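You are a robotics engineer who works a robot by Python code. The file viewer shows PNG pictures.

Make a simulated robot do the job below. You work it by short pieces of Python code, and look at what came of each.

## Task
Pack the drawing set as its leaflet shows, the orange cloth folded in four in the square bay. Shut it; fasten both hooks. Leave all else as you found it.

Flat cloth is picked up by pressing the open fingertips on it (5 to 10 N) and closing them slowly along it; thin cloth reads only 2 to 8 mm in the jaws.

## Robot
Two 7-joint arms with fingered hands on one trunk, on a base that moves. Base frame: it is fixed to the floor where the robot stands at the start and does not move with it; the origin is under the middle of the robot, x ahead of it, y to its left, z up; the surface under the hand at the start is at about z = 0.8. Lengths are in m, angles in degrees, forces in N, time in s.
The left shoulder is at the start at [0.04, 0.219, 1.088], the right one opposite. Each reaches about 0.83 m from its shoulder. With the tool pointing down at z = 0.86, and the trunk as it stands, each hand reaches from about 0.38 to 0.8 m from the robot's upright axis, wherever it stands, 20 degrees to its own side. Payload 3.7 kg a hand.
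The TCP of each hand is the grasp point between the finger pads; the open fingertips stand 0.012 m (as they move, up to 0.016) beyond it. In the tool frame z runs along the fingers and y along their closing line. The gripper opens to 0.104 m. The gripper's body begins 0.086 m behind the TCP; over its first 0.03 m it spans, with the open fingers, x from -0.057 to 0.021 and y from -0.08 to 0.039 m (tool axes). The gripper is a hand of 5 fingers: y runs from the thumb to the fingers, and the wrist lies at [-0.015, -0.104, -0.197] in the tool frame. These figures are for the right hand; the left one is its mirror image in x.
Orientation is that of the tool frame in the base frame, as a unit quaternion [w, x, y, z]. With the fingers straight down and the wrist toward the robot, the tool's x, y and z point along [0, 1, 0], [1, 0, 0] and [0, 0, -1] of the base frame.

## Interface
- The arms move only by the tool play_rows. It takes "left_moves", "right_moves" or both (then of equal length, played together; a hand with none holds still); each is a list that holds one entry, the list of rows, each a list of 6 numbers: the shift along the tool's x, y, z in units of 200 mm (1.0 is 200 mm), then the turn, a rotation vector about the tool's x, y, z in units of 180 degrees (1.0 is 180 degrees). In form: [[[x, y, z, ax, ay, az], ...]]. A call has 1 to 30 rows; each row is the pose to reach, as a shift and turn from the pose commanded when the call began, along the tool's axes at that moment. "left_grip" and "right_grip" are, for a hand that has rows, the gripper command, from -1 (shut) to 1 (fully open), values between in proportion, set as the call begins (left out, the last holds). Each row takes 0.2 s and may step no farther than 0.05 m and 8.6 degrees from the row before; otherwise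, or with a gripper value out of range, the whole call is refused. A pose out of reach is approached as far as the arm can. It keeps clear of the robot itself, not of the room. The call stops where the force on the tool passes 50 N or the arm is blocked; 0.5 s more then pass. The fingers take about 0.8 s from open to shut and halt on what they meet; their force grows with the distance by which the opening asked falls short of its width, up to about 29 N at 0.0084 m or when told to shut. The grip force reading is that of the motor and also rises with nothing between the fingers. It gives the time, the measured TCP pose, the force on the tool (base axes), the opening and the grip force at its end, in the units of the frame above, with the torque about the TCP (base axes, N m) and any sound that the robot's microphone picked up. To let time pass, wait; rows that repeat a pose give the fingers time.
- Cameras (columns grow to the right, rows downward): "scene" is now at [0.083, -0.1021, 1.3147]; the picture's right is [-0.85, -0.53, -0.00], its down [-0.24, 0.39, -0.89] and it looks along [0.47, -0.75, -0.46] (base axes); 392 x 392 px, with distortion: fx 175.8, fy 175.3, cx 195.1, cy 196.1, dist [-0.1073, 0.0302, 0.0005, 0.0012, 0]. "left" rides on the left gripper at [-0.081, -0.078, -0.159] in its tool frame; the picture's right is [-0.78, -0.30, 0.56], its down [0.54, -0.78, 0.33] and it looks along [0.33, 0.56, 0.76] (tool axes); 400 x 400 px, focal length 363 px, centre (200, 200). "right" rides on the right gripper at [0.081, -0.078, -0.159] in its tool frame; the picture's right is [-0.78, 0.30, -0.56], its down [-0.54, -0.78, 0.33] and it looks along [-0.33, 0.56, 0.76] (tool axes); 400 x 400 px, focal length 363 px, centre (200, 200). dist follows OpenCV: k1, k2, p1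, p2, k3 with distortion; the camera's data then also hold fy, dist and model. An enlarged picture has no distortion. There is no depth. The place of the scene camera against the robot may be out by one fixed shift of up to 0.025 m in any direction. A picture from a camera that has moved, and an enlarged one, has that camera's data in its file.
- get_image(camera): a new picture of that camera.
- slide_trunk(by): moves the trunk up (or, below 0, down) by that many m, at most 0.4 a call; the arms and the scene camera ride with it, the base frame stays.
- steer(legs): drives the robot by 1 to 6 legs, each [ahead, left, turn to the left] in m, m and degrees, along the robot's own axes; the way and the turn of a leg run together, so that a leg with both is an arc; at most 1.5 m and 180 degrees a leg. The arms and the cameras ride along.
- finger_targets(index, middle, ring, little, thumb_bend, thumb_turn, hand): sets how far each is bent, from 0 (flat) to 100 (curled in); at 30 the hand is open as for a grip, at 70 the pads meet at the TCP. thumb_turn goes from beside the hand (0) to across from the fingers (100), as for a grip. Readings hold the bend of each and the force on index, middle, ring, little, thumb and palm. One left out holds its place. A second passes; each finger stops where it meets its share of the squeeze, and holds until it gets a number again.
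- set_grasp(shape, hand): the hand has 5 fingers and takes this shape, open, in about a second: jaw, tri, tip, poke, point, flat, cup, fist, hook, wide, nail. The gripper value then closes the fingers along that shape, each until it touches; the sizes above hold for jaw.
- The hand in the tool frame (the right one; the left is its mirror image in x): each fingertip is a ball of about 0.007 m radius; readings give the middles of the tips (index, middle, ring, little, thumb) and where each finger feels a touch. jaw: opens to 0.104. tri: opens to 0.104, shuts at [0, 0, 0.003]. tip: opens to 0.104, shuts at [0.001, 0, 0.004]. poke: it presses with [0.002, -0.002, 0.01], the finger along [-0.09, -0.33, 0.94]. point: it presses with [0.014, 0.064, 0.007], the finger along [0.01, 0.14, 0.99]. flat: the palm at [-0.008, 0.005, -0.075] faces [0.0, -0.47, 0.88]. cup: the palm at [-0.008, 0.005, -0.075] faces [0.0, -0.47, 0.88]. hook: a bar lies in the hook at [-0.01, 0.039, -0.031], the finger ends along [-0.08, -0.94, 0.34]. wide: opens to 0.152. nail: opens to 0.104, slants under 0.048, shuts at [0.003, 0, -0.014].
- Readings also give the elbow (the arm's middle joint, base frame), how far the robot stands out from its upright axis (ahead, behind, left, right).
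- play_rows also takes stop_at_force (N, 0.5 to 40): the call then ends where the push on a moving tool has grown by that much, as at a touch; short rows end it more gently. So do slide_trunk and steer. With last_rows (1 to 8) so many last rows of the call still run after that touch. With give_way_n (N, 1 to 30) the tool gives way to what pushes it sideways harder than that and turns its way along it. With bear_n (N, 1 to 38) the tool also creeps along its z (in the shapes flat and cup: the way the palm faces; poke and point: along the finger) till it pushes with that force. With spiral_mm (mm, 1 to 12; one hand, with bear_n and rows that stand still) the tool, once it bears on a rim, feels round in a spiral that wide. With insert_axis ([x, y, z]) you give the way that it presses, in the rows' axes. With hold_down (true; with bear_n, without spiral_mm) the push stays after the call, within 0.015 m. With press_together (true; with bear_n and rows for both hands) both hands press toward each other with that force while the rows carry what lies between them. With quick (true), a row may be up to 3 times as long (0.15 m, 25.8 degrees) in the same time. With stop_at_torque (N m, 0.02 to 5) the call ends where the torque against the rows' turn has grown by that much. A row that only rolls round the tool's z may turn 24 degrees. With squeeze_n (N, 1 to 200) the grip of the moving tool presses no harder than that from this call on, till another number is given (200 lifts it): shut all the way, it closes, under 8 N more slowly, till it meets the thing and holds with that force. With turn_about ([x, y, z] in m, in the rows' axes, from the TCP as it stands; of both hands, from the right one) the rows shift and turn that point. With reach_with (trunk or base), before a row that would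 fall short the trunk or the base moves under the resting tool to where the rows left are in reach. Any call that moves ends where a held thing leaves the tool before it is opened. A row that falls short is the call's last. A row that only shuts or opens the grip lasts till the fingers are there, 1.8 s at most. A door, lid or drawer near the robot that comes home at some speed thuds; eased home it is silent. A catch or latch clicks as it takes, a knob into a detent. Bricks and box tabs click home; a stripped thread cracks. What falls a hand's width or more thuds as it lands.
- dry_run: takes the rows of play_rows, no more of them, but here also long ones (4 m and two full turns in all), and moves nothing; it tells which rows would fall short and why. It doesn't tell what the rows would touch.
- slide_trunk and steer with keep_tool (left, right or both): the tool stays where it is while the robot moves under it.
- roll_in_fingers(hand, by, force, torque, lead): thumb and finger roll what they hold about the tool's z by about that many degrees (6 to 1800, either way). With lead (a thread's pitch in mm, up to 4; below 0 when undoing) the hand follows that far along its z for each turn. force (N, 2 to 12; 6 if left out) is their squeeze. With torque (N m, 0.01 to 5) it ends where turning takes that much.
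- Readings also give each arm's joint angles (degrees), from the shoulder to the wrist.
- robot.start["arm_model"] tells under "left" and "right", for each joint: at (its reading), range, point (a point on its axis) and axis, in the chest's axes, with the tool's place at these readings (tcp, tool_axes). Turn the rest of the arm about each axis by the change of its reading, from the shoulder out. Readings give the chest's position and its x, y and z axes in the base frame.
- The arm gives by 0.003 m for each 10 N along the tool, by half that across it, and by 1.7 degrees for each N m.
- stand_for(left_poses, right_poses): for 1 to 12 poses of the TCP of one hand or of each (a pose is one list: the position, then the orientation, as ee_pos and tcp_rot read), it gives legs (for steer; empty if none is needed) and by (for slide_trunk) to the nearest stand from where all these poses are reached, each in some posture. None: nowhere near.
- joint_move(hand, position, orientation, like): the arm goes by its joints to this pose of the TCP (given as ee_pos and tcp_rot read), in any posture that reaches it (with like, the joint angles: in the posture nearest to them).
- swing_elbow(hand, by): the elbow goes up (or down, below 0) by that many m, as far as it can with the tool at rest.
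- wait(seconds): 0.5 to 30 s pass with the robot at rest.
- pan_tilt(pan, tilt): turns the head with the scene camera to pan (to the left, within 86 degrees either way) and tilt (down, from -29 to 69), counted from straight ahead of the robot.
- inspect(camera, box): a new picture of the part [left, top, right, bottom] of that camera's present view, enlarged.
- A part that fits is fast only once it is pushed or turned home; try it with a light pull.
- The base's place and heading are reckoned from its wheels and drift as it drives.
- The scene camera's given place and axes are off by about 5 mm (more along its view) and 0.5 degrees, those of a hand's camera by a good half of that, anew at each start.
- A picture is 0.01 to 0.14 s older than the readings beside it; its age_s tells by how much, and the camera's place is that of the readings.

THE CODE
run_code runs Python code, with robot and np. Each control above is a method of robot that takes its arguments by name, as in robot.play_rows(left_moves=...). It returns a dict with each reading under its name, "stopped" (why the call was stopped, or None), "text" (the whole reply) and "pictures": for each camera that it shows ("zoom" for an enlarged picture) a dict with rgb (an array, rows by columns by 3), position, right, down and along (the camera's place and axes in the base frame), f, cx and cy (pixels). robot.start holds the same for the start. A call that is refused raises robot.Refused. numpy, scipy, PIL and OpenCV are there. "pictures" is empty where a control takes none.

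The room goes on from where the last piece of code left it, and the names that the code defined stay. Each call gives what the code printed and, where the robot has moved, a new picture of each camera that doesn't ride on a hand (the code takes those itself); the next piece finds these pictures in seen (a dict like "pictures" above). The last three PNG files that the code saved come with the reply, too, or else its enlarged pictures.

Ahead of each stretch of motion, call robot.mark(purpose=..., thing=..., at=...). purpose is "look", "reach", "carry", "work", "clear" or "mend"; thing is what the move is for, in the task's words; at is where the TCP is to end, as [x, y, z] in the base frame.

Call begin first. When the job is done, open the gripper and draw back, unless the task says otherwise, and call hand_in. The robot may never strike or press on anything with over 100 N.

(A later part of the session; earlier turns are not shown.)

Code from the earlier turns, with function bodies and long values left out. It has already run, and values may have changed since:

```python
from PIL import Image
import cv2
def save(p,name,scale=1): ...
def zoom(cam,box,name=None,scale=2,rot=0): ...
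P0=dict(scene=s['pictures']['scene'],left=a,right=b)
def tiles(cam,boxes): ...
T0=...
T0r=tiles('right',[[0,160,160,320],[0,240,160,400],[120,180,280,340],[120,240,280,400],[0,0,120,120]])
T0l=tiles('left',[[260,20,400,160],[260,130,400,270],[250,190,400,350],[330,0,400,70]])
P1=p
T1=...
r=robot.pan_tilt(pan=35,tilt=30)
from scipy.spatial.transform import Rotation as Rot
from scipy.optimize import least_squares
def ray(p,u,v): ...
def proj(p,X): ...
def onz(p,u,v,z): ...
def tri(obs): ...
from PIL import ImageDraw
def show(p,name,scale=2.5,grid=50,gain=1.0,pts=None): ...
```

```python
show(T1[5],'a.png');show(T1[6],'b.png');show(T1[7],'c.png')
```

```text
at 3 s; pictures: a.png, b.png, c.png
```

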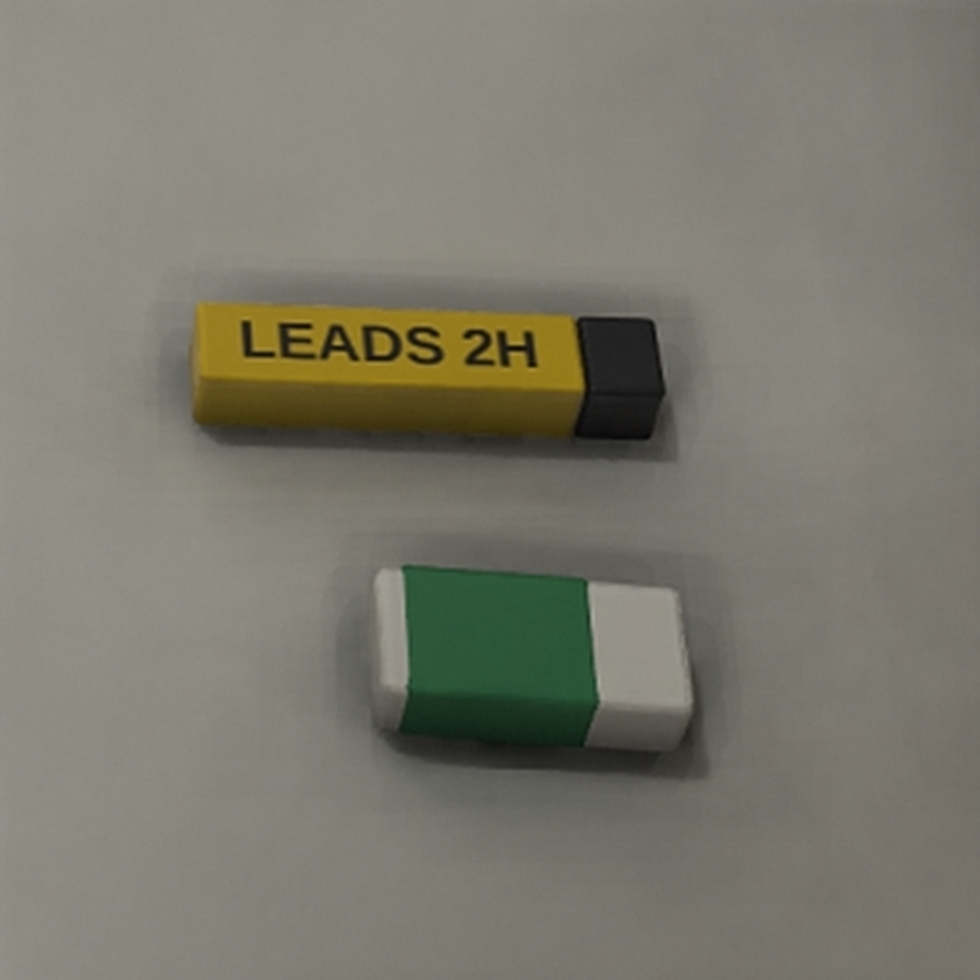

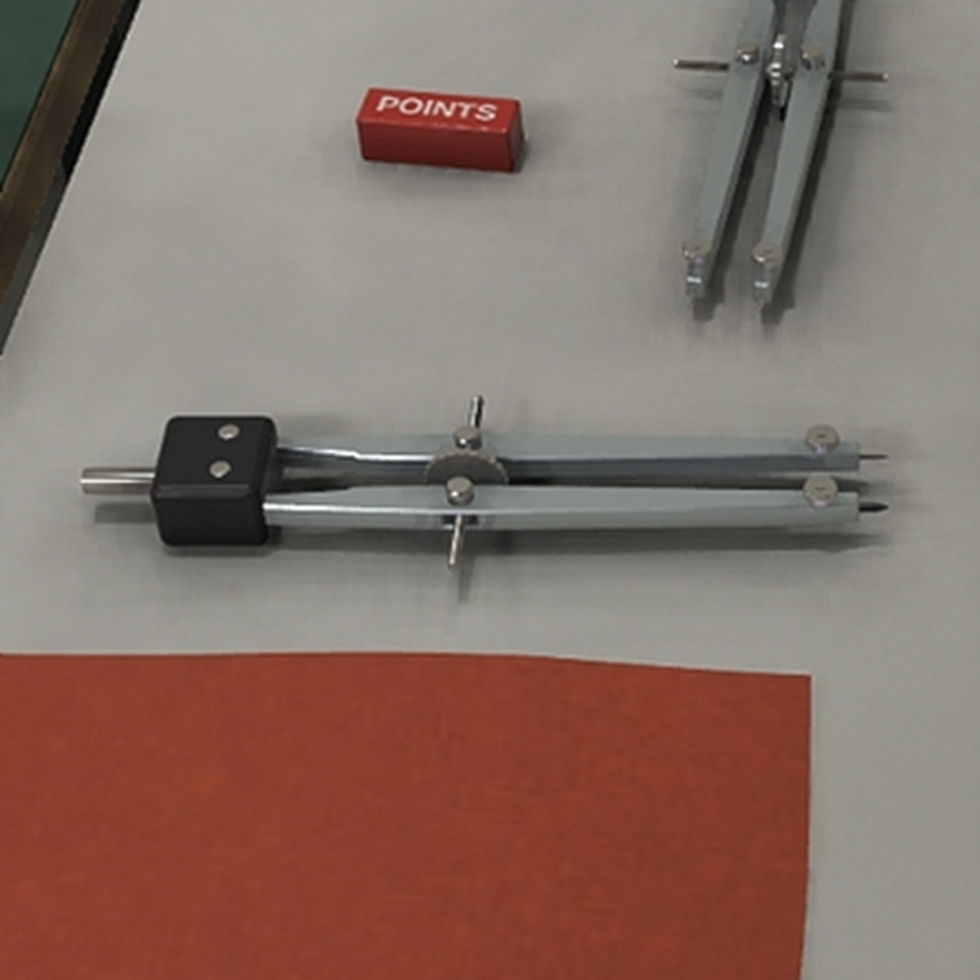

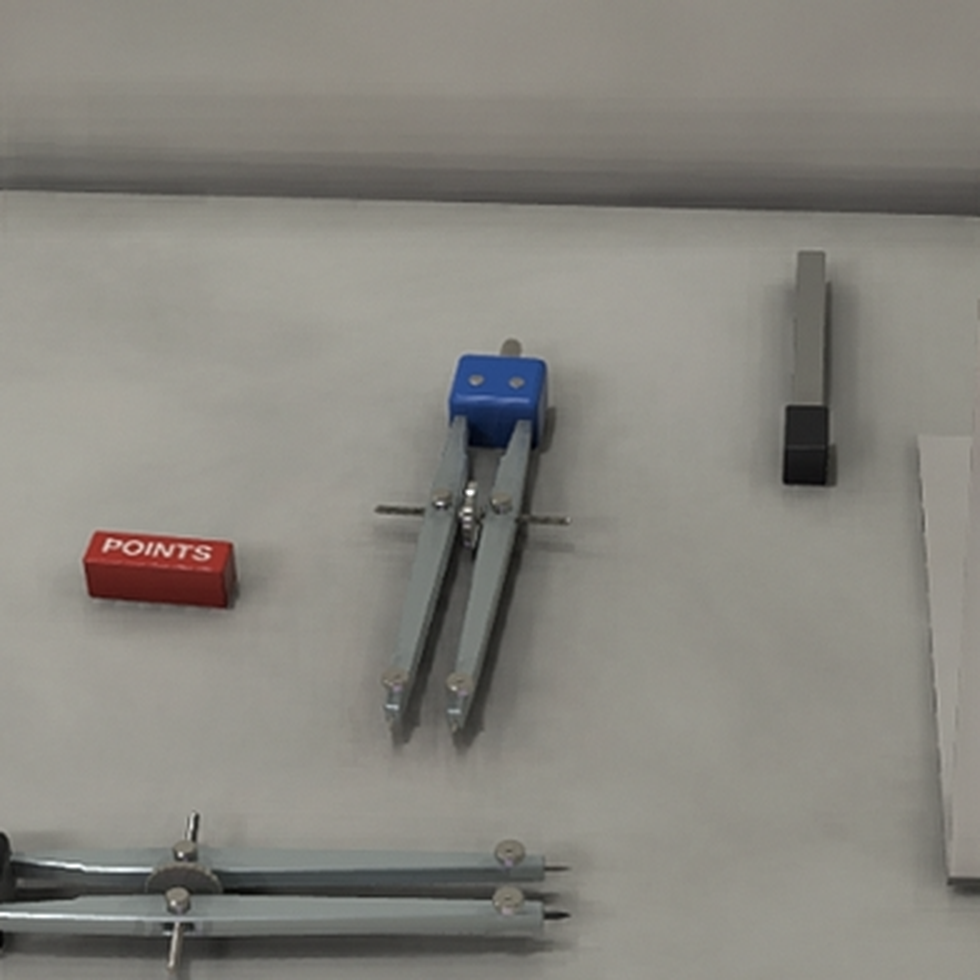

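```python
OBS=[]  # (name, cam, pic, u, v)
def ob(cam,p,scale,**kw):
    for k,(u,v) in kw.items(): OBS.append((k,cam,p,u/scale,v/scale))
ob('left',T0l[0],2.5,bu_r1=(524,297),bu_r2=(577,278),bu_k1=(572,792),bu_k2=(654,771),bu_s1=(461,533),bu_s2=(711,454),pt_a=(154,708),pt_b=(311,662),pt_d=(177,776))
ob('left',T0l[1],2.5,bk_r1=(172,417),bk_r2=(180,465),bk_k1=(802,221),bk_k2=(824,295),bk_t1=(889,211),bk_t2=(909,286),cl_bl=(44,702),cl_br=(886,518),bk_s1=(401,275),bk_s2=(448,503))
ob('left',P0['left'],2,cl_fl=(555,690))
ob('right',T0r[4],2.5,bu_r1=(463,263),bu_r2=(497,309),bu_s1=(176,257),bu_s2=(338,476))
ob('right',T0r[1],2.5,s1_bl=(196,130),s1_fl=(84,214),s1_br=(672,661),s1_fr=(583,765),s2_br=(466,892),bay_bl=(688,725),sd_bl=(800,718),sd_fl=(756,769),s1_nbl=(105,100),s1_nfl=(73,124),s1_xb=(445,305),hinge1a=(362,123),hinge1b=(443,216),ld_bl=(69,908),bar_br=(35,877))
ob('right',T0r[0],2.5,lid_tl=(616,75),case_bl=(205,458))
ob('right',T0r[3],2.5,lid_tr=(914,810))
ob('scene',T1[3],2.5,s1_bl=(166,237),s1_fl=(191,325),s1_br=(830,266),s1_fr=(879,356),s2_br=(940,472),bay_bl=(890,288),sd_bl=(936,232),s1_nbl=(106,266),s1_nfl=(112,291),s1_xb=(414,205),hinge1a=(241,143),hinge1b=(353,148),ld_bl=(775,657),bar_br=(735,656),case_bl=(41,141),
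   s2_bl=(226,438),s2_fl=(255,542),bar_bl=(224,640),bar_fl=(236,683),bar_fr=(762,718),case_fl=(187,727),pin1=(539,789))
ob('scene',T1[4],2.5,s1_br=(85,251),s1_fr=(131,330),s2_br=(186,430),s2_fr=(235,522),bay_bl=(140,270),bay_br=(546,288),bay_fl=(317,583),sd_bl=(179,222),sd_fl=(203,261),ld_bl=(41,591),ld_br=(331,604),ld_fr=(365,663),pts_bl=(386,608),pts_br=(559,616),pts_fr=(596,676),er_bl=(579,607),er_br=(772,617),case_fr=(938,724),pin2=(598,746),case_br=(536,197))
ob('scene',T0[0],2.5,s1_bl=(272,596),s1_fl=(299,637),s1_br=(540,451),s1_fr=(571,482),s2_br=(612,520),s2_fr=(649,553),bay_bl=(567,448),bay_br=(708,368),bay_fl=(692,564),sd_bl=(572,411),s2_bl=(334,689),s2_fl=(364,735),bar_bl=(369,799),bar_br=(575,657),ld_bl=(590,646),ld_br=(700,573),ld_fr=(720,592),pts_bl=(719,561),pts_br=(775,521),er_bl=(782,512),er_br=(839,474),case_fr=(902,487),case_fl=(367,857),lid_tl=(98,258),lid_tr=(637,66))
ob('scene',T1[1],2.5,lid_tl=(133,110),lid_tr=(819,133))
ob('scene',T1[6],2.5,bk_r1=(229,430),bk_r2=(220,468),bk_k1=(822,434),bk_k2=(820,486),bk_t1=(888,456),bk_t2=(888,507),cl_br=(811,676),bk_s1=(479,398),bk_s2=(452,568),bu_k1=(695,247),bu_k2=(767,251),bu_s1=(674,64),bu_s2=(887,77),pt_a=(369,88),pt_b=(519,95),pt_d=(363,160))
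ob('scene',T1[7],2.5,bu_r1=(476,379),bu_r2=(516,382),bu_k1=(394,678),bu_k2=(460,681),bu_s1=(376,510),bu_s2=(570,521))
ob('scene',T1[0],2.5,cl_bl=(185,549),cl_br=(586,560),cl_fl=(62,912))
CAL={'scene':np.zeros(9),'left':np.zeros(6),'right':np.zeros(6)}
def fix(p,cam,cal=None):
    c=(cal or CAL)[cam]
    R=np.array([p['right'],p['down'],p['along']]).T
    U,_,Vt=np.linalg.svd(R);R=U@Vt
    pos=np.array(p['position'])+R@c[:3]
    if cam=='scene': pos=pos+Rot.from_euler('z',p.get('heading',0),degrees=True).apply(c[6:9])
    R2=R@Rot.from_rotvec(c[3:6]).as_matrix()
    q=dict(p);q.update(position=pos,right=R2[:,0],down=R2[:,1],along=R2[:,2]);return q
def bundle(OBS,extra=None,verbose=True):
    names=sorted({o[0] for o in OBS if len({tuple(np.round(x[2]['position'],3)) for x in OBS if x[0]==o[0]})>1})
    X0=np.array([tri([(fix(o[2],o[1]),o[3],o[4]) for o in OBS if o[0]==n])[0] for n in names])
    idx={n:i for i,n in enumerate(names)}
    O=[o for o in OBS if o[0] in idx]
    groups={}
    for o in O: groups.setdefault(id(o[2]),[]).append(o)
    sig=np.r_[[.004,.004,.007],[np.radians(.4)]*3,[.014]*3,[.0025]*3,[np.radians(.25)]*3,[.0025]*3,[np.radians(.25)]*3]
    def unpack(x): return {'scene':x[:9],'left':x[9:15],'right':x[15:21]},x[21:].reshape(-1,3)
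    def res(x):
        cal,X=unpack(x);out=[x[:21]/sig]
        for g in groups.values():
            q=fix(g[0][2],g[0][1],cal)
            e=proj(q,X[[idx[o[0]] for o in g]])-np.array([[o[3],o[4]] for o in g])
            out.append((e/(0.5+q['f']*0.0004)).ravel())
        if extra: out.append(extra({n:X[i] for n,i in idx.items()}))
        return np.concatenate(out)
    x0=np.r_[CAL['scene'],CAL['left'],CAL['right'],X0.ravel()]
    sol=least_squares(res,x0,loss='soft_l1',x_scale=0.001)
    cal,X=unpack(sol.x)
    if verbose:
        print('rms',np.sqrt(np.mean(sol.fun**2)))
        for k,v in cal.items(): print(k,v[:3],np.degrees(v[3:6]),v[6:])
    return cal,{n:X[i] for n,i in idx.items()}
flat=['s1_bl','s1_fl','s1_br','s1_fr','s2_br','bay_bl','sd_bl','sd_fl','ld_bl','bar_br','s2_bl','s2_fl','bay_br','bay_fl','ld_br','er_br','bar_bl','pts_bl']
def extra(X):
    z=np.array([X[n][2] for n in flat]);z2=np.array([X[n][2] for n in ['cl_bl','cl_br','cl_fl']])
    return np.r_[(z-z.mean())/0.0005,(z2-z2.mean())/0.001]
CAL,PT=bundle(OBS,extra)
for n,X in PT.items(): print(n,X)
```

```text
rms 0.5964087784485227
scene [-0.0022  0.001  -0.0053] [-0.0575 -0.6338 -0.1816] [0.0065 0.0033 0.0093]
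left [ 0.0004 -0.0014  0.0024] [ 0.2196  0.021  -0.1258] []
right [-0.0003  0.0012 -0.0029] [-0.1278 -0.0904  0.0603] []
bar_bl [ 0.3173 -0.3265  0.8249]
bar_br [ 0.28   -0.4299  0.825 ]
bay_bl [ 0.3524 -0.5422  0.8248]
bay_br [ 0.3128 -0.6457  0.8249]
bay_fl [ 0.2584 -0.5063  0.8249]
bk_k1 [ 0.6035 -0.158   0.829 ]
bk_k2 [ 0.5873 -0.1529  0.8294]
bk_r1 [ 0.6406 -0.0334  0.8328]
bk_r2 [ 0.6297 -0.0297  0.8322]
bk_s1 [ 0.6459 -0.0893  0.8221]
bk_s2 [ 0.5936 -0.0725  0.823 ]
bk_t1 [ 0.5988 -0.172   0.8225]
bk_t2 [ 0.5825 -0.1665  0.8235]
bu_k1 [ 0.6761 -0.1484  0.8273]
bu_k2 [ 0.6683 -0.1637  0.8284]
bu_r1 [ 0.7937 -0.2041  0.8315]
bu_r2 [ 0.789  -0.2148  0.8314]
bu_s1 [ 0.7558 -0.1636  0.8213]
bu_s2 [ 0.7324 -0.2129  0.8226]
case_bl [ 0.4527 -0.3614  0.8346]
case_fl [ 0.3035 -0.309   0.8212]
case_fr [ 0.1833 -0.6053  0.8325]
cl_bl [0.607  0.0254 0.8143]
cl_br [ 0.548  -0.1388  0.8142]
cl_fl [0.4427 0.0843 0.8142]
er_bl [ 0.2345 -0.5677  0.82  ]
er_br [ 0.217  -0.6049  0.8249]
hinge1a [ 0.4362 -0.4094  0.8351]
hinge1b [ 0.426  -0.4356  0.8352]
ld_bl [ 0.2773 -0.4385  0.8249]
ld_br [ 0.2525 -0.5043  0.8249]
ld_fr [ 0.2375 -0.4975  0.8264]
lid_tl [ 0.5022 -0.379   0.9946]
lid_tr [ 0.3887 -0.6833  0.9932]
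pt_a [ 0.7614 -0.0862  0.8277]
pt_b [ 0.7431 -0.1209  0.8305]
pt_d [ 0.7517 -0.0813  0.8134]
pts_bl [ 0.2476 -0.5163  0.8249]
pts_br [ 0.2329 -0.5539  0.8261]
s1_bl [ 0.4209 -0.3803  0.8251]
s1_br [ 0.3629 -0.5327  0.8249]
s1_fl [ 0.3946 -0.37    0.825 ]
s1_fr [ 0.3363 -0.5231  0.8249]
s1_nbl [ 0.4175 -0.3607  0.8252]
s1_nfl [ 0.4101 -0.3579  0.8249]
s1_xb [ 0.4114 -0.4475  0.8247]
s2_bl [ 0.3632 -0.3584  0.8249]
s2_br [ 0.3051 -0.5108  0.8249]
s2_fl [ 0.3369 -0.348   0.8249]
s2_fr [ 0.2801 -0.5049  0.8209]
sd_bl [ 0.3636 -0.5675  0.8248]
sd_fl [ 0.3499 -0.562   0.8249]
at 3 s; pictures: none, as the robot has not moved
```

```python
TH=-20.85
RW=Rot.from_euler('z',TH,degrees=True).as_matrix()
def W(X): return np.array(X,float)@RW   # base->table frame
def B(X): return np.array(X,float)@RW.T
for n,X in PT.items(): print(n,W(X))
def ortho(p,cam,x0,x1,y0,y1,z,res=0.001,gain=1,grid=0.05,name=None,fixed=False):
    q=p if fixed else fix(p,cam)
    xs=np.arange(x1,x0,-res);ys=np.arange(y1,y0,-res)
    G=np.stack(np.meshgrid(xs,ys,indexing='ij'),-1);G=np.concatenate([G,np.full(G.shape[:2]+(1,),z)],-1)
    uv=proj(q,B(G.reshape(-1,3))).reshape(G.shape[:2]+(2,)).astype(np.float32)-0.5
    im=cv2.remap(p['rgb'],uv[...,0],uv[...,1],cv2.INTER_CUBIC)
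    if gain!=1: im=(255*np.clip(im*float(gain)/255,0,1)**0.8).astype(np.uint8)
    if name:
        I=Image.fromarray(im).convert('RGBA');L=Image.new('RGBA',I.size);d=ImageDraw.Draw(L)
        for x in np.arange(np.ceil(x0/grid)*grid,x1,grid):
            r=(x1-x)/res;d.line([0,r,I.width,r],fill=(0,255,255,70));d.text((2,r),'%.3f'%x,fill=(255,255,0,255))
        for y in np.arange(np.ceil(y0/grid)*grid,y1,grid):
            c=(y1-y)/res;d.line([c,0,c,I.height],fill=(0,255,255,70));d.text((c+2,2),'%.3f'%y,fill=(255,255,0,255))
        Image.alpha_composite(I,L).convert('RGB').save(name)
    return im
ortho(P1,'scene',0.25,1.0,-0.65,0.4,0.813,name='a.png',gain=1.3)
ortho(T0[0],'scene',0.35,0.6,-0.53,-0.15,0.825,res=0.0004,gain=2,grid=0.02,name='b.png');
```

```text
bar_bl [ 0.4128 -0.1922  0.8249]
bar_br [ 0.4147 -0.3021  0.825 ]
bay_bl [ 0.5224 -0.3813  0.8248]
bay_br [ 0.5221 -0.4921  0.8249]
bay_fl [ 0.4216 -0.3812  0.8249]
bk_k1 [0.6202 0.0671 0.829 ]
bk_k2 [0.6033 0.0661 0.8294]
bk_r1 [0.6105 0.1968 0.8328]
bk_r2 [0.5991 0.1964 0.8322]
bk_s1 [0.6354 0.1465 0.8221]
bk_s2 [0.5805 0.1435 0.823 ]
bk_t1 [0.6208 0.0524 0.8225]
bk_t2 [0.6036 0.0517 0.8235]
bu_k1 [0.6847 0.1019 0.8273]
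bu_k2 [0.6828 0.0849 0.8284]
bu_r1 [0.8144 0.0918 0.8315]
bu_r2 [0.8138 0.0801 0.8314]
bu_s1 [0.7645 0.1161 0.8213]
bu_s2 [0.7602 0.0617 0.8226]
case_bl [ 0.5517 -0.1766  0.8346]
case_fl [ 0.3936 -0.1807  0.8212]
case_fr [ 0.3868 -0.5004  0.8325]
cl_bl [0.5582 0.2398 0.8143]
cl_br [0.5615 0.0653 0.8142]
cl_fl [0.3837 0.2363 0.8142]
er_bl [ 0.4212 -0.447   0.82  ]
er_br [ 0.4181 -0.488   0.8249]
hinge1a [ 0.5534 -0.2274  0.8351]
hinge1b [ 0.5532 -0.2555  0.8352]
ld_bl [ 0.4152 -0.311   0.8249]
ld_br [ 0.4155 -0.3814  0.8249]
ld_fr [ 0.399  -0.3804  0.8264]
lid_tl [ 0.6042 -0.1755  0.9946]
lid_tr [ 0.6064 -0.5002  0.9932]
pt_a [0.7422 0.1904 0.8277]
pt_b [0.7375 0.1515 0.8305]
pt_d [0.7314 0.1916 0.8134]
pts_bl [ 0.4151 -0.3944  0.8249]
pts_br [ 0.4148 -0.4348  0.8261]
s1_bl [ 0.5287 -0.2056  0.8251]
s1_br [ 0.5288 -0.3687  0.8249]
s1_fl [ 0.5004 -0.2054  0.825 ]
s1_fr [ 0.5004 -0.3691  0.8249]
s1_nbl [ 0.5185 -0.1885  0.8252]
s1_nfl [ 0.5106 -0.1885  0.8249]
s1_xb [ 0.5437 -0.2718  0.8247]
s2_bl [ 0.467  -0.2057  0.8249]
s2_br [ 0.4669 -0.3688  0.8249]
s2_fl [ 0.4387 -0.2053  0.8249]
s2_fr [ 0.4414 -0.3721  0.8209]
sd_bl [ 0.5418 -0.4009  0.8248]
sd_fl [ 0.527  -0.4006  0.8249]
at 3 s; pictures: a.png, b.png
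```

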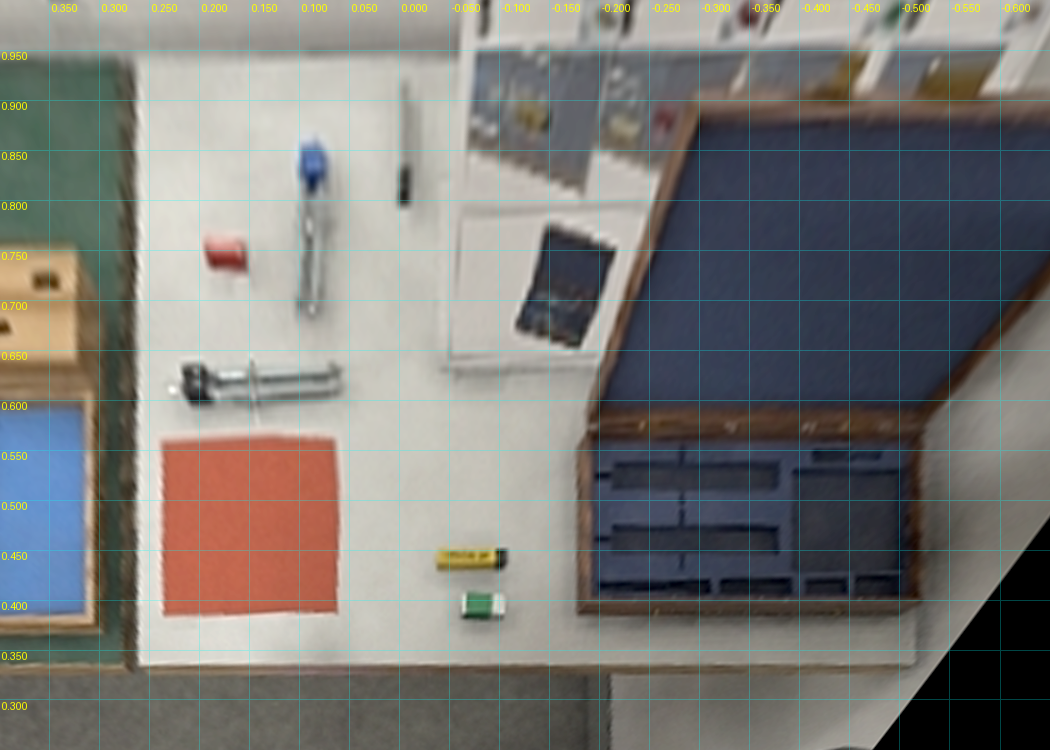

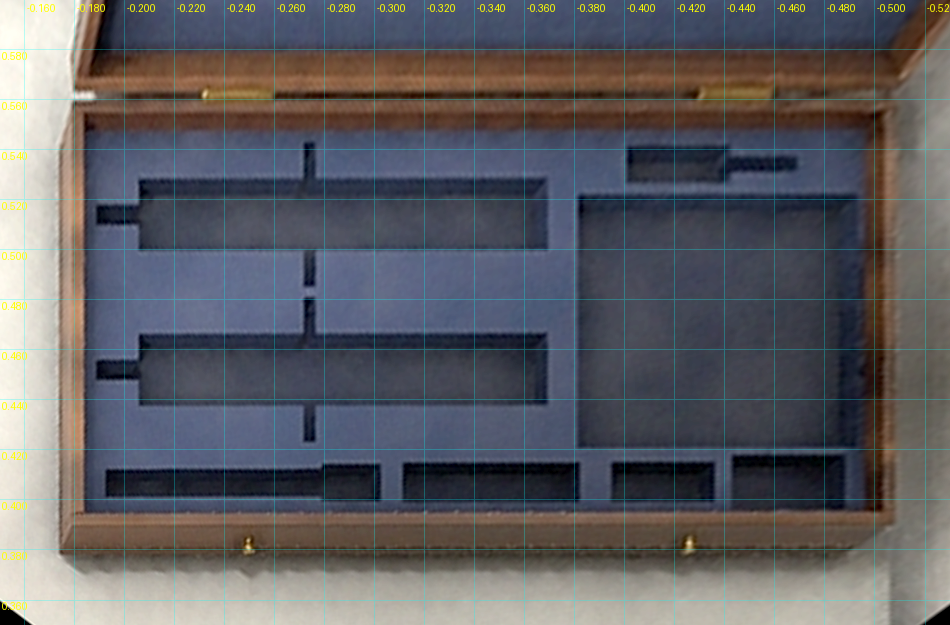

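```python
zoom('scene',[28,110,100,165],'a.png',2.5);zoom('scene',[90,120,155,185],'b.png',2.5);zoom('scene',[170,145,280,255],'c.png',2.5)
for nm,(u,v,z) in dict(sk1=(685,675,0),sk2=(727,845,0)).items(): print(nm,W(onz(fix(P1,'scene'),u/2.5,v/2.5,z)))
print(W(tri([(fix(P1,'scene'),830/2.5,293/2.5),(fix(P0['scene'],'scene'),440/2.5,423/2.5)])[0]))
print(W(tri([(fix(P1,'scene'),555/2.5,280/2.5),(fix(P0['scene'],'scene'),191/2.5,481/2.5)])[0]))
for pp,(u,v) in [(P1,(880,130)),(P0['scene'],(425,250))]:
    o,d=ray(fix(pp,'scene'),u/2.5,v/2.5);print(W(o),W(d), W(o)+W(d)*(0.97-W(o)[0])/W(d)[0])
```

```text
sk1 [ 0.6579 -0.5311  0.    ]
sk2 [ 0.2367 -0.5395  0.    ]
[ 0.7589 -0.4289  1.0766]
[ 0.7745 -0.0369  1.0719]
[0.1227 0.0177 1.2932] [ 0.8421 -0.5374 -0.0451] [ 0.97   -0.523   1.2478]
[ 0.1161 -0.0556  1.3256] [ 0.8707 -0.4904  0.0369] [ 0.97   -0.5366  1.3618]
at 3 s; pictures: a.png, b.png, c.png
```

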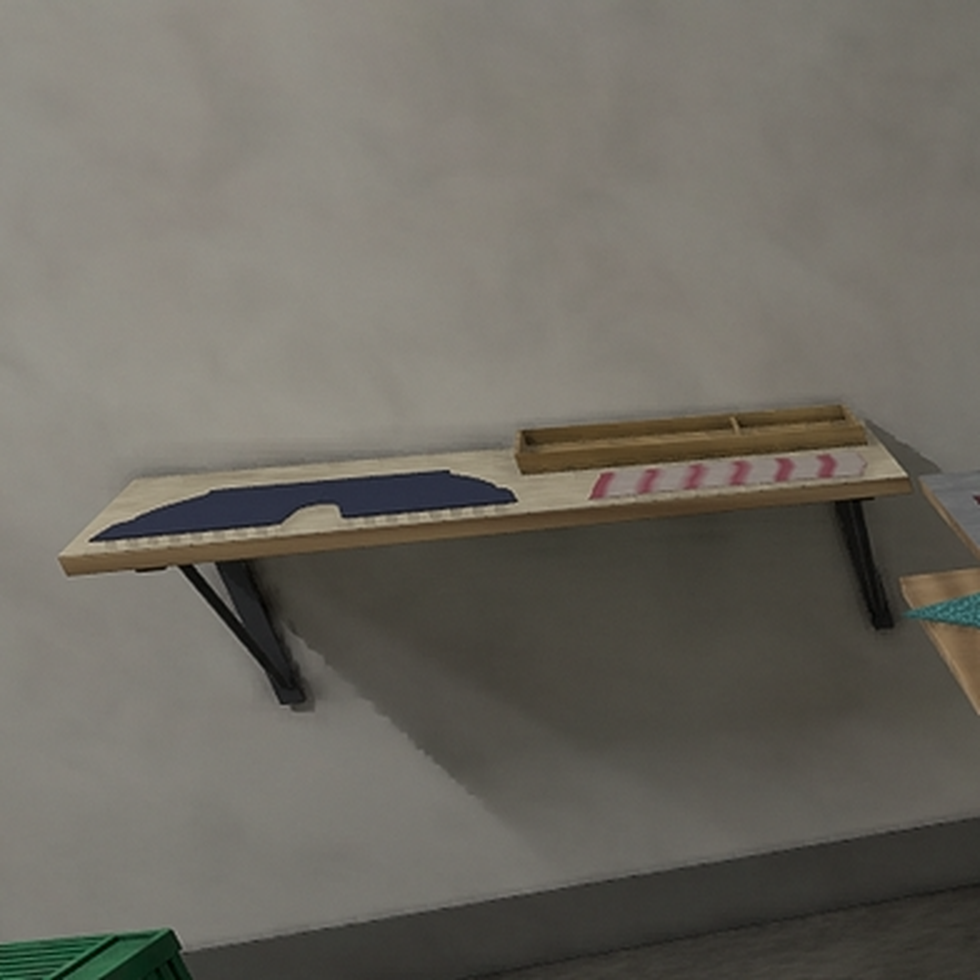

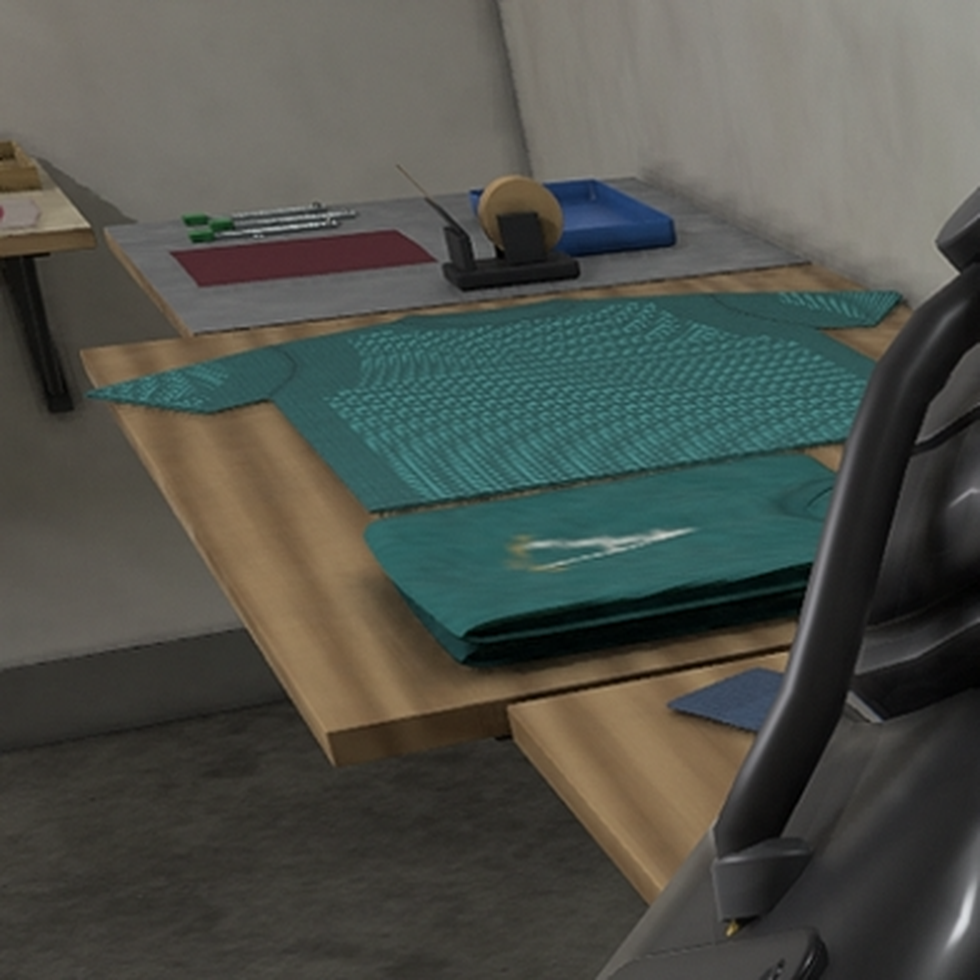

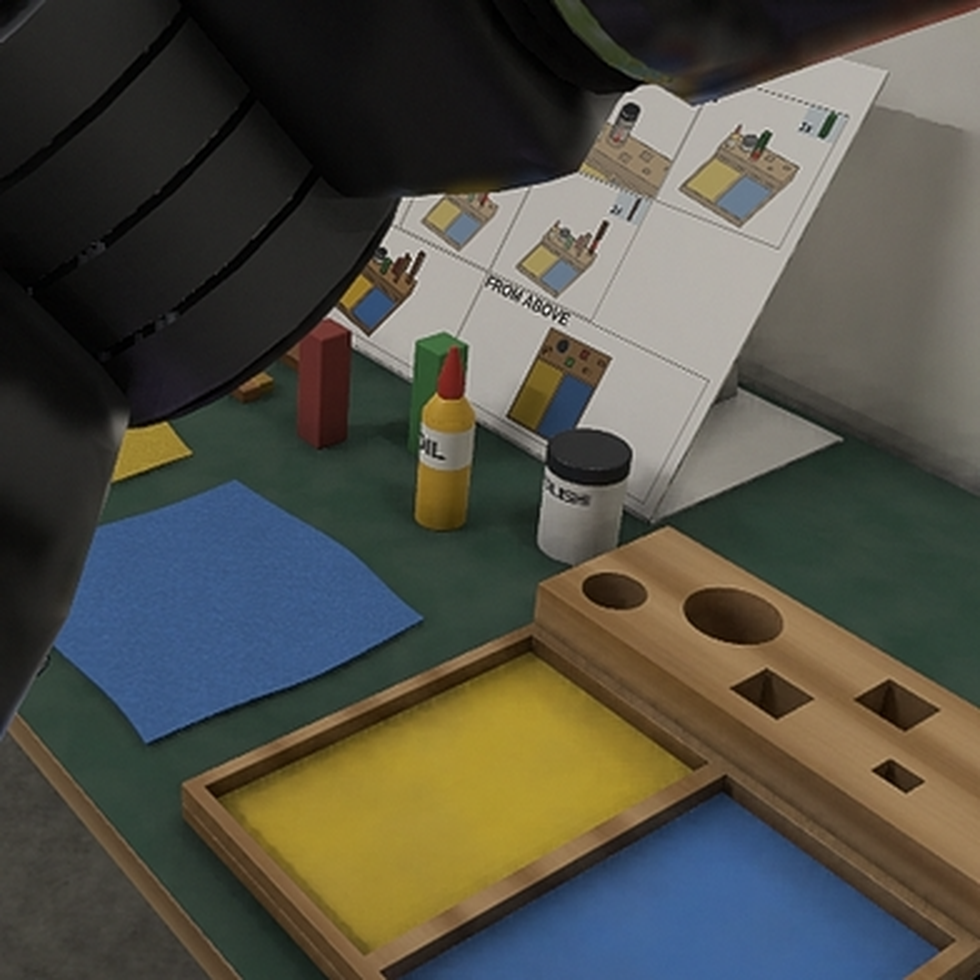

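```python
import time
LAST=dict(r)
print([k for k in r.keys()])
AM=robot.start['arm_model']
def q2R(q): return Rot.from_quat([q[1],q[2],q[3],q[0]]).as_matrix()
def R2q(R):
    q=Rot.from_matrix(R).as_quat();return [float(q[3]),float(q[0]),float(q[1]),float(q[2])]
def rod(a,t):
    K=np.array([[0,-a[2],a[1]],[a[2],0,-a[0]],[-a[1],a[0],0]]);return np.eye(3)+np.sin(t)*K+(1-np.cos(t))*K@K
for h in AM:
    AM[h]['ax']=np.array(AM[h]['axis']);AM[h]['ax']/=np.linalg.norm(AM[h]['ax'],axis=1)[:,None];AM[h]['pt']=np.array(AM[h]['point'])
    U,_,Vt=np.linalg.svd(np.array(AM[h]['tool_axes']).T);AM[h]['R']=U@Vt
def fk(h,q):
    m=AM[h];R=np.eye(3);t=np.zeros(3);pts=[];axs=[]
    for i in range(7):
        pts.append(R@m['pt'][i]+t);axs.append(R@m['ax'][i])
        Ri=rod(m['ax'][i],np.radians(q[i]-m['at'][i]));t=t+R@(m['pt'][i]-Ri@m['pt'][i]);R=R@Ri
    return R@np.array(m['tcp'])+t,R@m['R'],np.array(pts),np.array(axs)
for h in AM:
    p_,R_,pts,axs=fk(h,[0,0,0,0,0,0,0]);print(h,p_,'\n',R_,'\n',pts,'\n',axs)
R0=np.array([[0,1,0],[1,0,0],[0,0,-1]],float).T
def ori(yaw=0,lean=0,pitch=0):
    # in table frame. lean>0: top of the hand toward tool +x; pitch>0: top toward tool -y (wrist side)
    return Rot.from_euler('z',yaw,degrees=True).as_matrix()@Rot.from_euler('x',-lean,degrees=True).as_matrix()@Rot.from_euler('y',-pitch,degrees=True).as_matrix()@R0
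print(ori(0,15,0)@[0,0,-1],ori(0,0,15)@[0,0,-1])
d=robot.dry_run(right_moves=[[[0,0,0.5,0,0,0]]]);print(d)
```

```text
['stopped', 'text', 't', 'left_ee_pos', 'left_tcp_rot', 'left_wrist_force', 'left_wrist_torque', 'left_grip_width', 'left_grasp_force', 'left_shape', 'left_bend', 'left_finger forces', 'left_fingertips', 'left_joint angles', 'left_elbow', 'right_ee_pos', 'right_tcp_rot', 'right_wrist_force', 'right_wrist_torque', 'right_grip_width', 'right_grasp_force', 'right_shape', 'right_bend', 'right_finger forces', 'right_fingertips', 'right_joint angles', 'right_elbow', 'trunk travel left (down, up)', 'robot x, y, heading', 'stands out', 'chest position', 'chest axes', 'head pan, tilt', 'pictures']
left [ 0.0042  0.2047 -0.8303] 
 [[-0.0001  0.7993 -0.601 ]
 [ 1.     -0.0013 -0.0018]
 [-0.0022 -0.6009 -0.7993]] 
 [[ 0.0388  0.1529  0.0003]
 [ 0.0388  0.2214  0.0001]
 [ 0.0389  0.2213 -0.0951]
 [ 0.0592  0.2209 -0.317 ]
 [ 0.0392  0.2206 -0.4108]
 [ 0.0394  0.2202 -0.6099]
 [ 0.0394  0.2201 -0.6649]] 
 [[ 0.     -1.      0.0021]
 [ 1.      0.      0.0012]
 [-0.0011  0.0021  1.    ]
 [ 0.     -1.      0.0021]
 [-0.0011  0.0021  1.    ]
 [-0.     -1.      0.0021]
 [-0.001   0.0022  1.    ]]
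right [ 0.0044 -0.2034 -0.8295] 
 [[-0.0001  0.7993 -0.601 ]
 [ 1.     -0.0012 -0.0017]
 [-0.002  -0.601  -0.7993]] 
 [[ 0.0388 -0.1483  0.0009]
 [ 0.0388 -0.2168  0.001 ]
 [ 0.039  -0.217  -0.0941]
 [ 0.0592 -0.2174 -0.3162]
 [ 0.0392 -0.2176 -0.41  ]
 [ 0.0394 -0.218  -0.609 ]
 [ 0.0395 -0.218  -0.664 ]] 
 [[ 0.     -1.      0.0021]
 [-1.     -0.     -0.001 ]
 [ 0.001  -0.0021 -1.    ]
 [ 0.     -1.      0.0021]
 [ 0.001  -0.002  -1.    ]
 [ 0.     -1.      0.002 ]
 [ 0.0011 -0.0021 -1.    ]]
[0.     0.2588 0.9659] [-0.2588  0.      0.9659]
{'stopped': None, 'text': 'every row is in reach\nright fingertips at the last pose, as now bent (base frame): [[0.414, -0.424, 1.106], [0.415, -0.441, 1.105], [0.415, -0.458, 1.109], [0.413, -0.473, 1.128], [0.297, -0.43, 1.107]]', 'every row is in reach': '', 'right fingertips at the last pose, as now bent (base frame)': [[0.414, -0.424, 1.106], [0.415, -0.441, 1.105], [0.415, -0.458, 1.109], [0.413, -0.473, 1.128], [0.297, -0.43, 1.107]], 'pictures': {}}
at 3 s; pictures: scene
```

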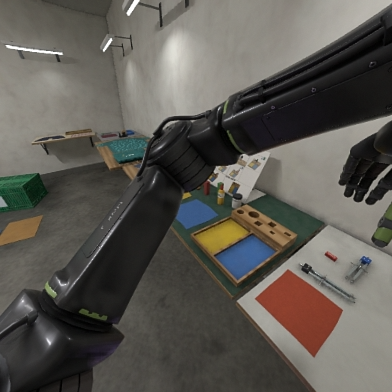

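```python
def ik(h,p,R,q0,elb=None,it=60):
    q=np.array(q0,float);lo,hi=np.array(AM[h]['range']).T
    for i in range(it):
        pp,RR,pts,ax=fk(h,q)
        e=np.r_[p-pp,0.2*Rot.from_matrix(R@RR.T).as_rotvec()]
        J=np.vstack([np.cross(ax,pp-pts).T,0.2*ax.T])
        if np.linalg.norm(e)<1e-4 and (elb is None or i>25): break
        Ji=J.T@np.linalg.inv(J@J.T+1e-4*np.eye(6))
        dq=Ji@e
        if elb is not None and i<=25:
            Je=np.cross(ax,pts[3]-pts).T;Je[:,3:]=0
            n=np.linalg.svd(J)[2][-1];v=Je@n
            dq=dq+n*np.clip(v@(elb-pts[3])/(v@v+1e-3),-.3,.3)*0.6
        m=np.abs(dq).max()
        if m>0.4: dq*=0.4/m
        q=np.clip(q+np.degrees(dq),lo,hi)
    pp,RR,pts,ax=fk(h,q)
    return q,np.linalg.norm(np.r_[p-pp,0.2*Rot.from_matrix(R@RR.T).as_rotvec()]),pts
def Rz(a): return Rot.from_euler('z',a,degrees=True).as_matrix()
def sols(h,st,p,R,n=14):
    # st: x,y,heading,chest z in the table frame; returns list of (elbow-lift angle, q, elbow in W, margin)
    C=np.array([st[0],st[1],st[3]]);Rc=Rz(st[2]);pc=Rc.T@(np.array(p)-C);Rr=Rc.T@R
    sg=1 if h=='left' else -1
    S=AM[h]['pt'][1];w=pc+Rr@np.array([0.015*sg,-0.104,-0.197]);a=(w-S);L=np.linalg.norm(a);a/=L
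    if L>0.612: return []
    dn=np.array([0,0,-1.]);dn-=a*(a@dn);dn/=np.linalg.norm(dn);out=np.cross(dn,a)*-sg
    rr=np.sqrt(max(0.31**2-L*L/4,1e-4));res=[];lo,hi=np.array(AM[h]['range']).T
    q=np.array([30,30,-20,90,0,-20,0.])
    for ang in range(0,121,15):
        e=S+a*L*0.53+rr*(dn*np.cos(np.radians(ang))+out*np.sin(np.radians(ang)))
        best=None
        for q0 in [q,[30,30,-20,90,80,-60,0],[30,30,-20,90,-80,60,0],[30,30,-20,90,80,60,0],[30,30,-20,90,-80,-60,0]]:
            q1,err,pts=ik(h,pc,Rr,q0,e,it=45)
            if err<1e-3 and np.linalg.norm(pts[3]-e)<0.06:
                best=(ang,q1.round(0),(Rc@pts[3]+C).round(3),round(min((q1-lo).min(),(hi-q1).min())));q=q1;break
        if best: res.append(best)
    return res
def rep(h,st,nm,p,R):
    S=sols(h,st,p,R);print(nm,h,len(S))
    for x in S[::2]: print('   ',*x)
st0=(0,0,20.85,1.2)
rep('right',st0,'black pick',[0.608,0.12,0.83],ori(0))
rep('right',st0,'black place',[0.5145,-0.3,0.835],ori(0))
rep('right',st0,'leads pick',[0.437,-0.07,0.83],ori(0))
rep('right',st0,'leads place',[0.407,-0.346,0.84],ori(0))
rep('right',st0,'eraser pick',[0.392,-0.08,0.83],ori(90))
rep('right',st0,'eraser place',[0.408,-0.465,0.84],ori(-90))
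rep('right',st0,'points place',[0.408,-0.415,0.84],ori(0))
```

```text
black pick right 9
    0 [ 35. -10. -13.  72. -22. -78.  36.] [ 0.276 -0.066  0.957] 13
    30 [ 42.   6. -38.  72.  -1. -81.  54.] [ 0.331 -0.127  0.977] 29
    60 [ 56.  16. -65.  72.  20. -78.  72.] [ 0.382 -0.162  1.033] 37
    90 [ 73.  19. -95.  72.  39. -69.  88.] [ 0.417 -0.163  1.109] 42
    120 [  89.   13. -125.   72.   57.  -56.  102.] [ 0.425 -0.129  1.185] 22
black place right 9
    0 [  6.   6.  44. 115.  14. -88. -19.] [ 0.174 -0.214  0.89 ] 27
    30 [ -9.  25.  30. 115.  26. -79.   5.] [ 0.14  -0.333  0.919] 29
    60 [-21.  47.  19. 115.  34. -66.  29.] [ 0.143 -0.432  0.999] 29
    90 [-34.  71.  13. 115.  35. -51.  54.] [ 0.183 -0.485  1.107] 29
    120 [-66.  86.  32. 115.  31. -41.  75.] [ 0.225 -0.486  1.182] 0
leads pick right 9
    0 [ -6.   0.  -4. 129. -15. -89.  21.] [ 0.101 -0.194  0.883] 15
    30 [ -0.  26. -21. 129.  -3. -94.  49.] [ 0.177 -0.306  0.912] 15
    60 [ 18.  48. -47. 129.   9. -92.  76.] [ 0.27  -0.369  0.991] 15
    90 [ 58.  57. -95. 129.  19. -85. 104.] [ 0.355 -0.369  1.1  ] 15
    120 [  95.   44. -139.  129.   26.  -74.  130.] [ 0.41  -0.303  1.208] 8
leads place right 9
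    0 [ -1.  -2.  63. 128.  24. -96. -33.] [ 0.118 -0.193  0.883] 16
    30 [-23.  12.  50. 128.  35. -82.  -9.] [ 0.043 -0.303  0.913] 16
    60 [-43.  30.  42. 128.  40. -65.  14.] [ 0.016 -0.41   0.995] 16
    90 [-65.  50.  41. 128.  36. -48.  40.] [ 0.045 -0.484  1.106] 1
    120 [  76.  113. -120.  128. -162.   34. -101.] [ 0.122 -0.506  1.217] 2
eraser pick right 9
    0 [   3.    1.   20.  120.   42. -115.  -68.] [ 0.15  -0.19   0.885] 0
    30 [ -3.  25.   4. 120.  60. -94. -51.] [ 0.169 -0.314  0.914] 21
    60 [  0.  50. -14. 120.  72. -70. -40.] [ 0.218 -0.406  0.994] 24
    90 [ 30.  71. -58. 120.  82. -44. -33.] [ 0.283 -0.439  1.103] 24
    120 [ 100.   66. -141.  120.   93.  -17.  -30.] [ 0.347 -0.404  1.212] 6
eraser place right 9
    0 [   6.    8.   52.  114.  -31. -100.   46.] [ 0.176 -0.227  0.892] 15
    30 [ -12.   25.   39.  114.  -10. -110.   71.] [ 0.124 -0.339  0.921] 5
    60 [ -29.   45.   31.  114.   15. -108.   99.] [ 0.112 -0.436  1.001] 7
    90 [-50.  66.  31. 114.  35. -97. 123.] [ 0.141 -0.492  1.11 ] 16
    120 [  52.   99.  -92.  114. -130.   80.  -38.] [ 0.204 -0.493  1.219] 30
points place right 9
    0 [  2.   6.  73. 118.  29. -98. -41.] [ 0.147 -0.232  0.888] 17
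    30 [-21.  16.  60. 118.  43. -83. -19.] [ 0.059 -0.322  0.917] 26
    60 [-43.  30.  51. 118.  51. -63.  -0.] [ 0.013 -0.412  0.998] 23
    90 [-66.  45.  49. 118.  53. -43.  19.] [ 0.021 -0.477  1.103] 0
    120 [  78.  119. -120.  118. -145.   23. -124.] [ 0.086 -0.505  1.22 ] 19
at 3 s; pictures: none, as the robot has not moved
```

```python
for st in [(0.13,0.17,20,1.19)]:
    print(st)
    rep('right',st,'black pick',[0.608,0.13,0.83],ori(0))
    rep('right',st,'black place',[0.5145,-0.29,0.835],ori(0))
    rep('right',st,'blue pick',[0.745,0.09,0.83],ori(-90))
    rep('right',st,'blue place',[0.453,-0.29,0.835],ori(0))
    rep('right',st,'bar pick',[0.835,-0.005,0.825],ori(-90))
    rep('right',st,'bar place',[0.407,-0.26,0.84],ori(0))
q=fix(P1,'scene')
for z in (0.1,0.2,0.3,0.4): print(z,onz(q,505/2.5,808/2.5,z),onz(q,360/2.5,940/2.5,z),onz(q,610/2.5,870/2.5,z))
for z in (1.05,1.1,1.15,1.2): print(z,onz(q,500/2.5,940/2.5,z),onz(q,650/2.5,872/2.5,z))
```

```text
(0.13, 0.17, 20, 1.19)
black pick right 9
    0 [  4.  -1.  -7. 121. -16. -91.  22.] [ 0.28  -0.     0.876] 22
    30 [ 11.  23. -25. 121.  -1. -95.  49.] [ 0.353 -0.106  0.906] 20
    60 [ 30.  43. -53. 120.  14. -92.  75.] [ 0.435 -0.168  0.987] 23
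    90 [ 65.  50. -95. 120.  26. -83. 101.] [ 0.506 -0.17   1.098] 24
    120 [  97.   39. -135.  120.   34.  -69.  125.] [ 0.545 -0.111  1.209] 12
black place right 9
    0 [   2.   10.   79.  114.   32. -101.  -46.] [ 0.281 -0.088  0.883] 14
    30 [-22.  18.  67. 114.  48. -85. -26.] [ 0.183 -0.162  0.912] 30
    60 [-45.  29.  58. 114.  59. -64. -10.] [ 0.126 -0.241  0.993] 21
    90 [-66.  40.  55. 114.  64. -44.   3.] [ 0.122 -0.296  1.087] 0
    120 [  79.  124. -119.  114. -124.   18. -148.] [ 0.18  -0.332  1.213] 23
blue pick right 5
    0 [  46.   -3.   -3.   55.  -37. -114.  102.] [0.464 0.077 0.987] 1
    90 [  73.   23.  -91.   55.   60. -105.  144.] [ 0.547 -0.021  1.105] 10
    120 [  87.   19. -123.   55.   87.  -92.  148.] [0.557 0.001 1.164] 23
blue place right 9
    0 [   0.    6.   89.  119.   36. -107.  -53.] [ 0.26  -0.072  0.878] 8
    30 [-25.  10.  76. 119.  52. -88. -33.] [ 0.148 -0.131  0.908] 25
    60 [-49.  18.  65. 119.  63. -65. -19.] [ 0.076 -0.204  0.99 ] 17
    90 [-66.  27.  59. 119.  67. -48.  -9.] [ 0.062 -0.254  1.069] 0
    120 [  81.  136. -123.  119. -120.   16. -161.] [ 0.118 -0.313  1.214] 11
bar pick right 0
bar place right 8
    0 [  -0.   -0.   96.  128.   39. -112.  -56.] [ 0.245 -0.038  0.874] 3
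    30 [-26.   0.  81. 128.  55. -92. -37.] [ 0.121 -0.087  0.904] 16
    60 [-51.   7.  67. 128.  63. -68. -22.] [ 0.038 -0.157  0.988] 15
    90 [-66.  15.  61. 128.  66. -52. -13.] [ 0.018 -0.205  1.059] 0
0.1 [ 0.2614 -0.1026  0.1   ] [0.1288 0.247  0.1   ] [ 0.0815 -0.2785  0.1   ]
0.2 [ 0.2497 -0.0963  0.2   ] [0.1282 0.224  0.2   ] [ 0.0848 -0.2574  0.2   ]
0.3 [ 0.2379 -0.09    0.3   ] [0.1275 0.201  0.3   ] [ 0.0881 -0.2364  0.3   ]
0.4 [ 0.2261 -0.0837  0.4   ] [0.1268 0.178  0.4   ] [ 0.0914 -0.2153  0.4   ]
1.05 [ 0.1062 -0.0256  1.05  ] [ 0.1067 -0.0946  1.05  ]
1.1 [ 0.1092 -0.0259  1.1   ] [ 0.1096 -0.0808  1.1   ]
1.15 [ 0.1123 -0.0262  1.15  ] [ 0.1126 -0.0669  1.15  ]
1.2 [ 0.1153 -0.0266  1.2   ] [ 0.1155 -0.053   1.2   ]
at 3 s; pictures: none, as the robot has not moved
```

```python
for st in [(0.15,0.25,35,1.22)]:
    print(st)
    rep('right',st,'black pick',[0.608,0.13,0.83],ori(0))
    rep('right',st,'black place',[0.5145,-0.29,0.835],ori(0))
    rep('right',st,'blue pick',[0.745,0.09,0.83],ori(-90))
    rep('right',st,'blue place',[0.453,-0.29,0.835],ori(0))
    rep('right',st,'bar pick',[0.835,-0.005,0.825],ori(-90))
    rep('right',st,'bar place',[0.407,-0.26,0.84],ori(0))
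st=(0.12,-0.03,-25,1.19)
rep('left',st,'black pick',[0.608,0.13,0.83],ori(0))
rep('left',st,'black place',[0.5145,-0.29,0.835],ori(0))
rep('left',st,'blue pick',[0.745,0.09,0.83],ori(-90))
rep('left',st,'bar pick',[0.825,-0.005,0.825],ori(-90,-10))
rep('left',st,'bar place',[0.407,-0.26,0.84],ori(0))
```

```text
(0.15, 0.25, 35, 1.22)
black pick right 9
    0 [-15.  -8.  28. 134.  -4. -80.   5.] [0.235 0.087 0.911] 10
    30 [-24.  17.  15. 134.   1. -81.  34.] [ 0.275 -0.045  0.937] 10
    60 [-29.  43.   3. 134.   6. -79.  63.] [ 0.354 -0.137  1.008] 10
    90 [-23.  69. -16. 134.   9. -75.  92.] [ 0.452 -0.163  1.105] 10
    120 [  86.   79. -138.  134.   10.  -70.  121.] [ 0.542 -0.117  1.202] 9
black place right 7
    0 [  -8.   20.  112.   92.   36. -100.  -64.] [ 0.341 -0.037  0.934] 15
    30 [-29.  15.  96.  92.  57. -84. -49.] [ 0.245 -0.074  0.959] 31
    60 [-50.  16.  80.  92.  75. -64. -40.] [ 0.18  -0.123  1.027] 16
    90 [-66.  20.  69.  92.  88. -47. -37.] [ 0.163 -0.16   1.096] 0
blue pick right 5
    0 [  24.    9.   20.   85.  -40. -114.   87.] [0.456 0.13  0.943] 1
    90 [  52.   59.  -72.   85.   55. -106.  151.] [ 0.576 -0.038  1.118] 9
    120 [  88.   56. -126.   85.   77.  -87.  159.] [ 0.608 -0.005  1.205] 13
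blue place right 7
    0 [ -10.   17.  120.   94.   38. -106.  -70.] [ 0.32  -0.032  0.93 ] 9
    30 [-30.   9. 104.  94.  60. -88. -55.] [ 0.217 -0.054  0.955] 27
    60 [-51.   8.  85.  94.  78. -67. -47.] [ 0.144 -0.095  1.024] 15
    90 [-66.  10.  73.  94.  91. -51. -45.] [ 0.121 -0.128  1.09 ] 0
bar pick right 9
    0 [ 35.  22.  28.  59. -37. -98.  85.] [0.528 0.097 0.993] 17
    30 [  31.   35.    3.   59.   -9. -104.   99.] [0.535 0.031 1.01 ] 11
    60 [  35.   49.  -26.   59.   21. -102.  114.] [ 0.553 -0.018  1.055] 13
    90 [ 52.  59. -67.  59.  48. -94. 127.] [ 0.577 -0.035  1.117] 21
    120 [  79.   58. -116.   59.   74.  -80.  134.] [ 0.601 -0.017  1.178] 31
bar place right 7
    0 [  -9.   12.  127.  103.   40. -112.  -73.] [ 0.305 -0.006  0.92 ] 3
    30 [-29.   1. 109. 103.  62. -93. -58.] [ 0.193 -0.018  0.947] 22
    60 [-51.  -2.  89. 103.  79. -70. -49.] [ 0.11  -0.054  1.02 ] 15
    90 [-66.   0.  75. 103.  90. -54. -47.] [ 0.083 -0.087  1.087] 0
black pick left 9
    0 [ -2.  -1.  23. 128.  -1. -89.   2.] [0.255 0.154 0.872] 16
    30 [-10.  24.   9. 128.   9. -87.  29.] [0.278 0.286 0.902] 16
    60 [-11.  50.  -5. 128.  17. -80.  57.] [0.334 0.381 0.984] 16
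    90 [ 11.  74. -40. 128.  22. -71.  84.] [0.406 0.413 1.095] 16
    120 [ 106.   72. -147.  128.   21.  -61.  111.] [0.474 0.378 1.203] 0
black place left 9
    0 [ 24. -21. -40.  83. -35. -98.  60.] [ 0.313 -0.017  0.93 ] 2
    30 [  39.   -9.  -59.   83.   -9. -105.   79.] [0.403 0.008 0.954] 10
    60 [  56.   -3.  -81.   83.   19. -104.  100.] [0.475 0.011 1.018] 11
    90 [  75.   -3. -103.   83.   43.  -93.  117.] [ 0.508 -0.009  1.106] 20
    120 [  93.  -11. -124.   83.   64.  -76.  129.] [ 0.496 -0.046  1.194] 12
blue pick left 9
    0 [  38.   19.   23.   64.   38. -105.  -84.] [0.474 0.172 0.966] 10
    30 [ 35.  34.  -2.  64.  65. -92. -74.] [0.474 0.244 0.985] 23
    60 [ 40.  49. -31.  64.  90. -76. -70.] [0.486 0.299 1.035] 39
    90 [ 61.  58. -74.  64. 117. -60. -74.] [0.506 0.32  1.104] 47
    120 [  88.   56. -123.   64.  150.  -48.  -88.] [0.53  0.302 1.174] 14
bar pick left 9
    0 [ 52.  15.  12.  42.  36. -83. -89.] [0.513 0.128 1.016] 32
    30 [ 52.  26. -16.  42.  62. -74. -81.] [0.521 0.172 1.028] 40
    60 [ 58.  34. -48.  42.  89. -64. -78.] [0.534 0.204 1.059] 40
    90 [ 70.  38. -83.  42. 119. -53. -82.] [0.548 0.215 1.102] 40
    120 [  82.   37. -119.   42.  154.  -45.  -92.] [0.56  0.202 1.145] 10
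bar place left 5
    0 [  13.  -19.  -55.   98.  -39. -110.   65.] [0.268 0.015 0.905] 4
    90 [  76.   -9. -108.   98.   48. -104.  135.] [ 0.492 -0.032  1.107] 11
    120 [  96.  -18. -124.   98.   68.  -84.  148.] [ 0.469 -0.074  1.209] 5
at 3 s; pictures: none, as the robot has not moved
```

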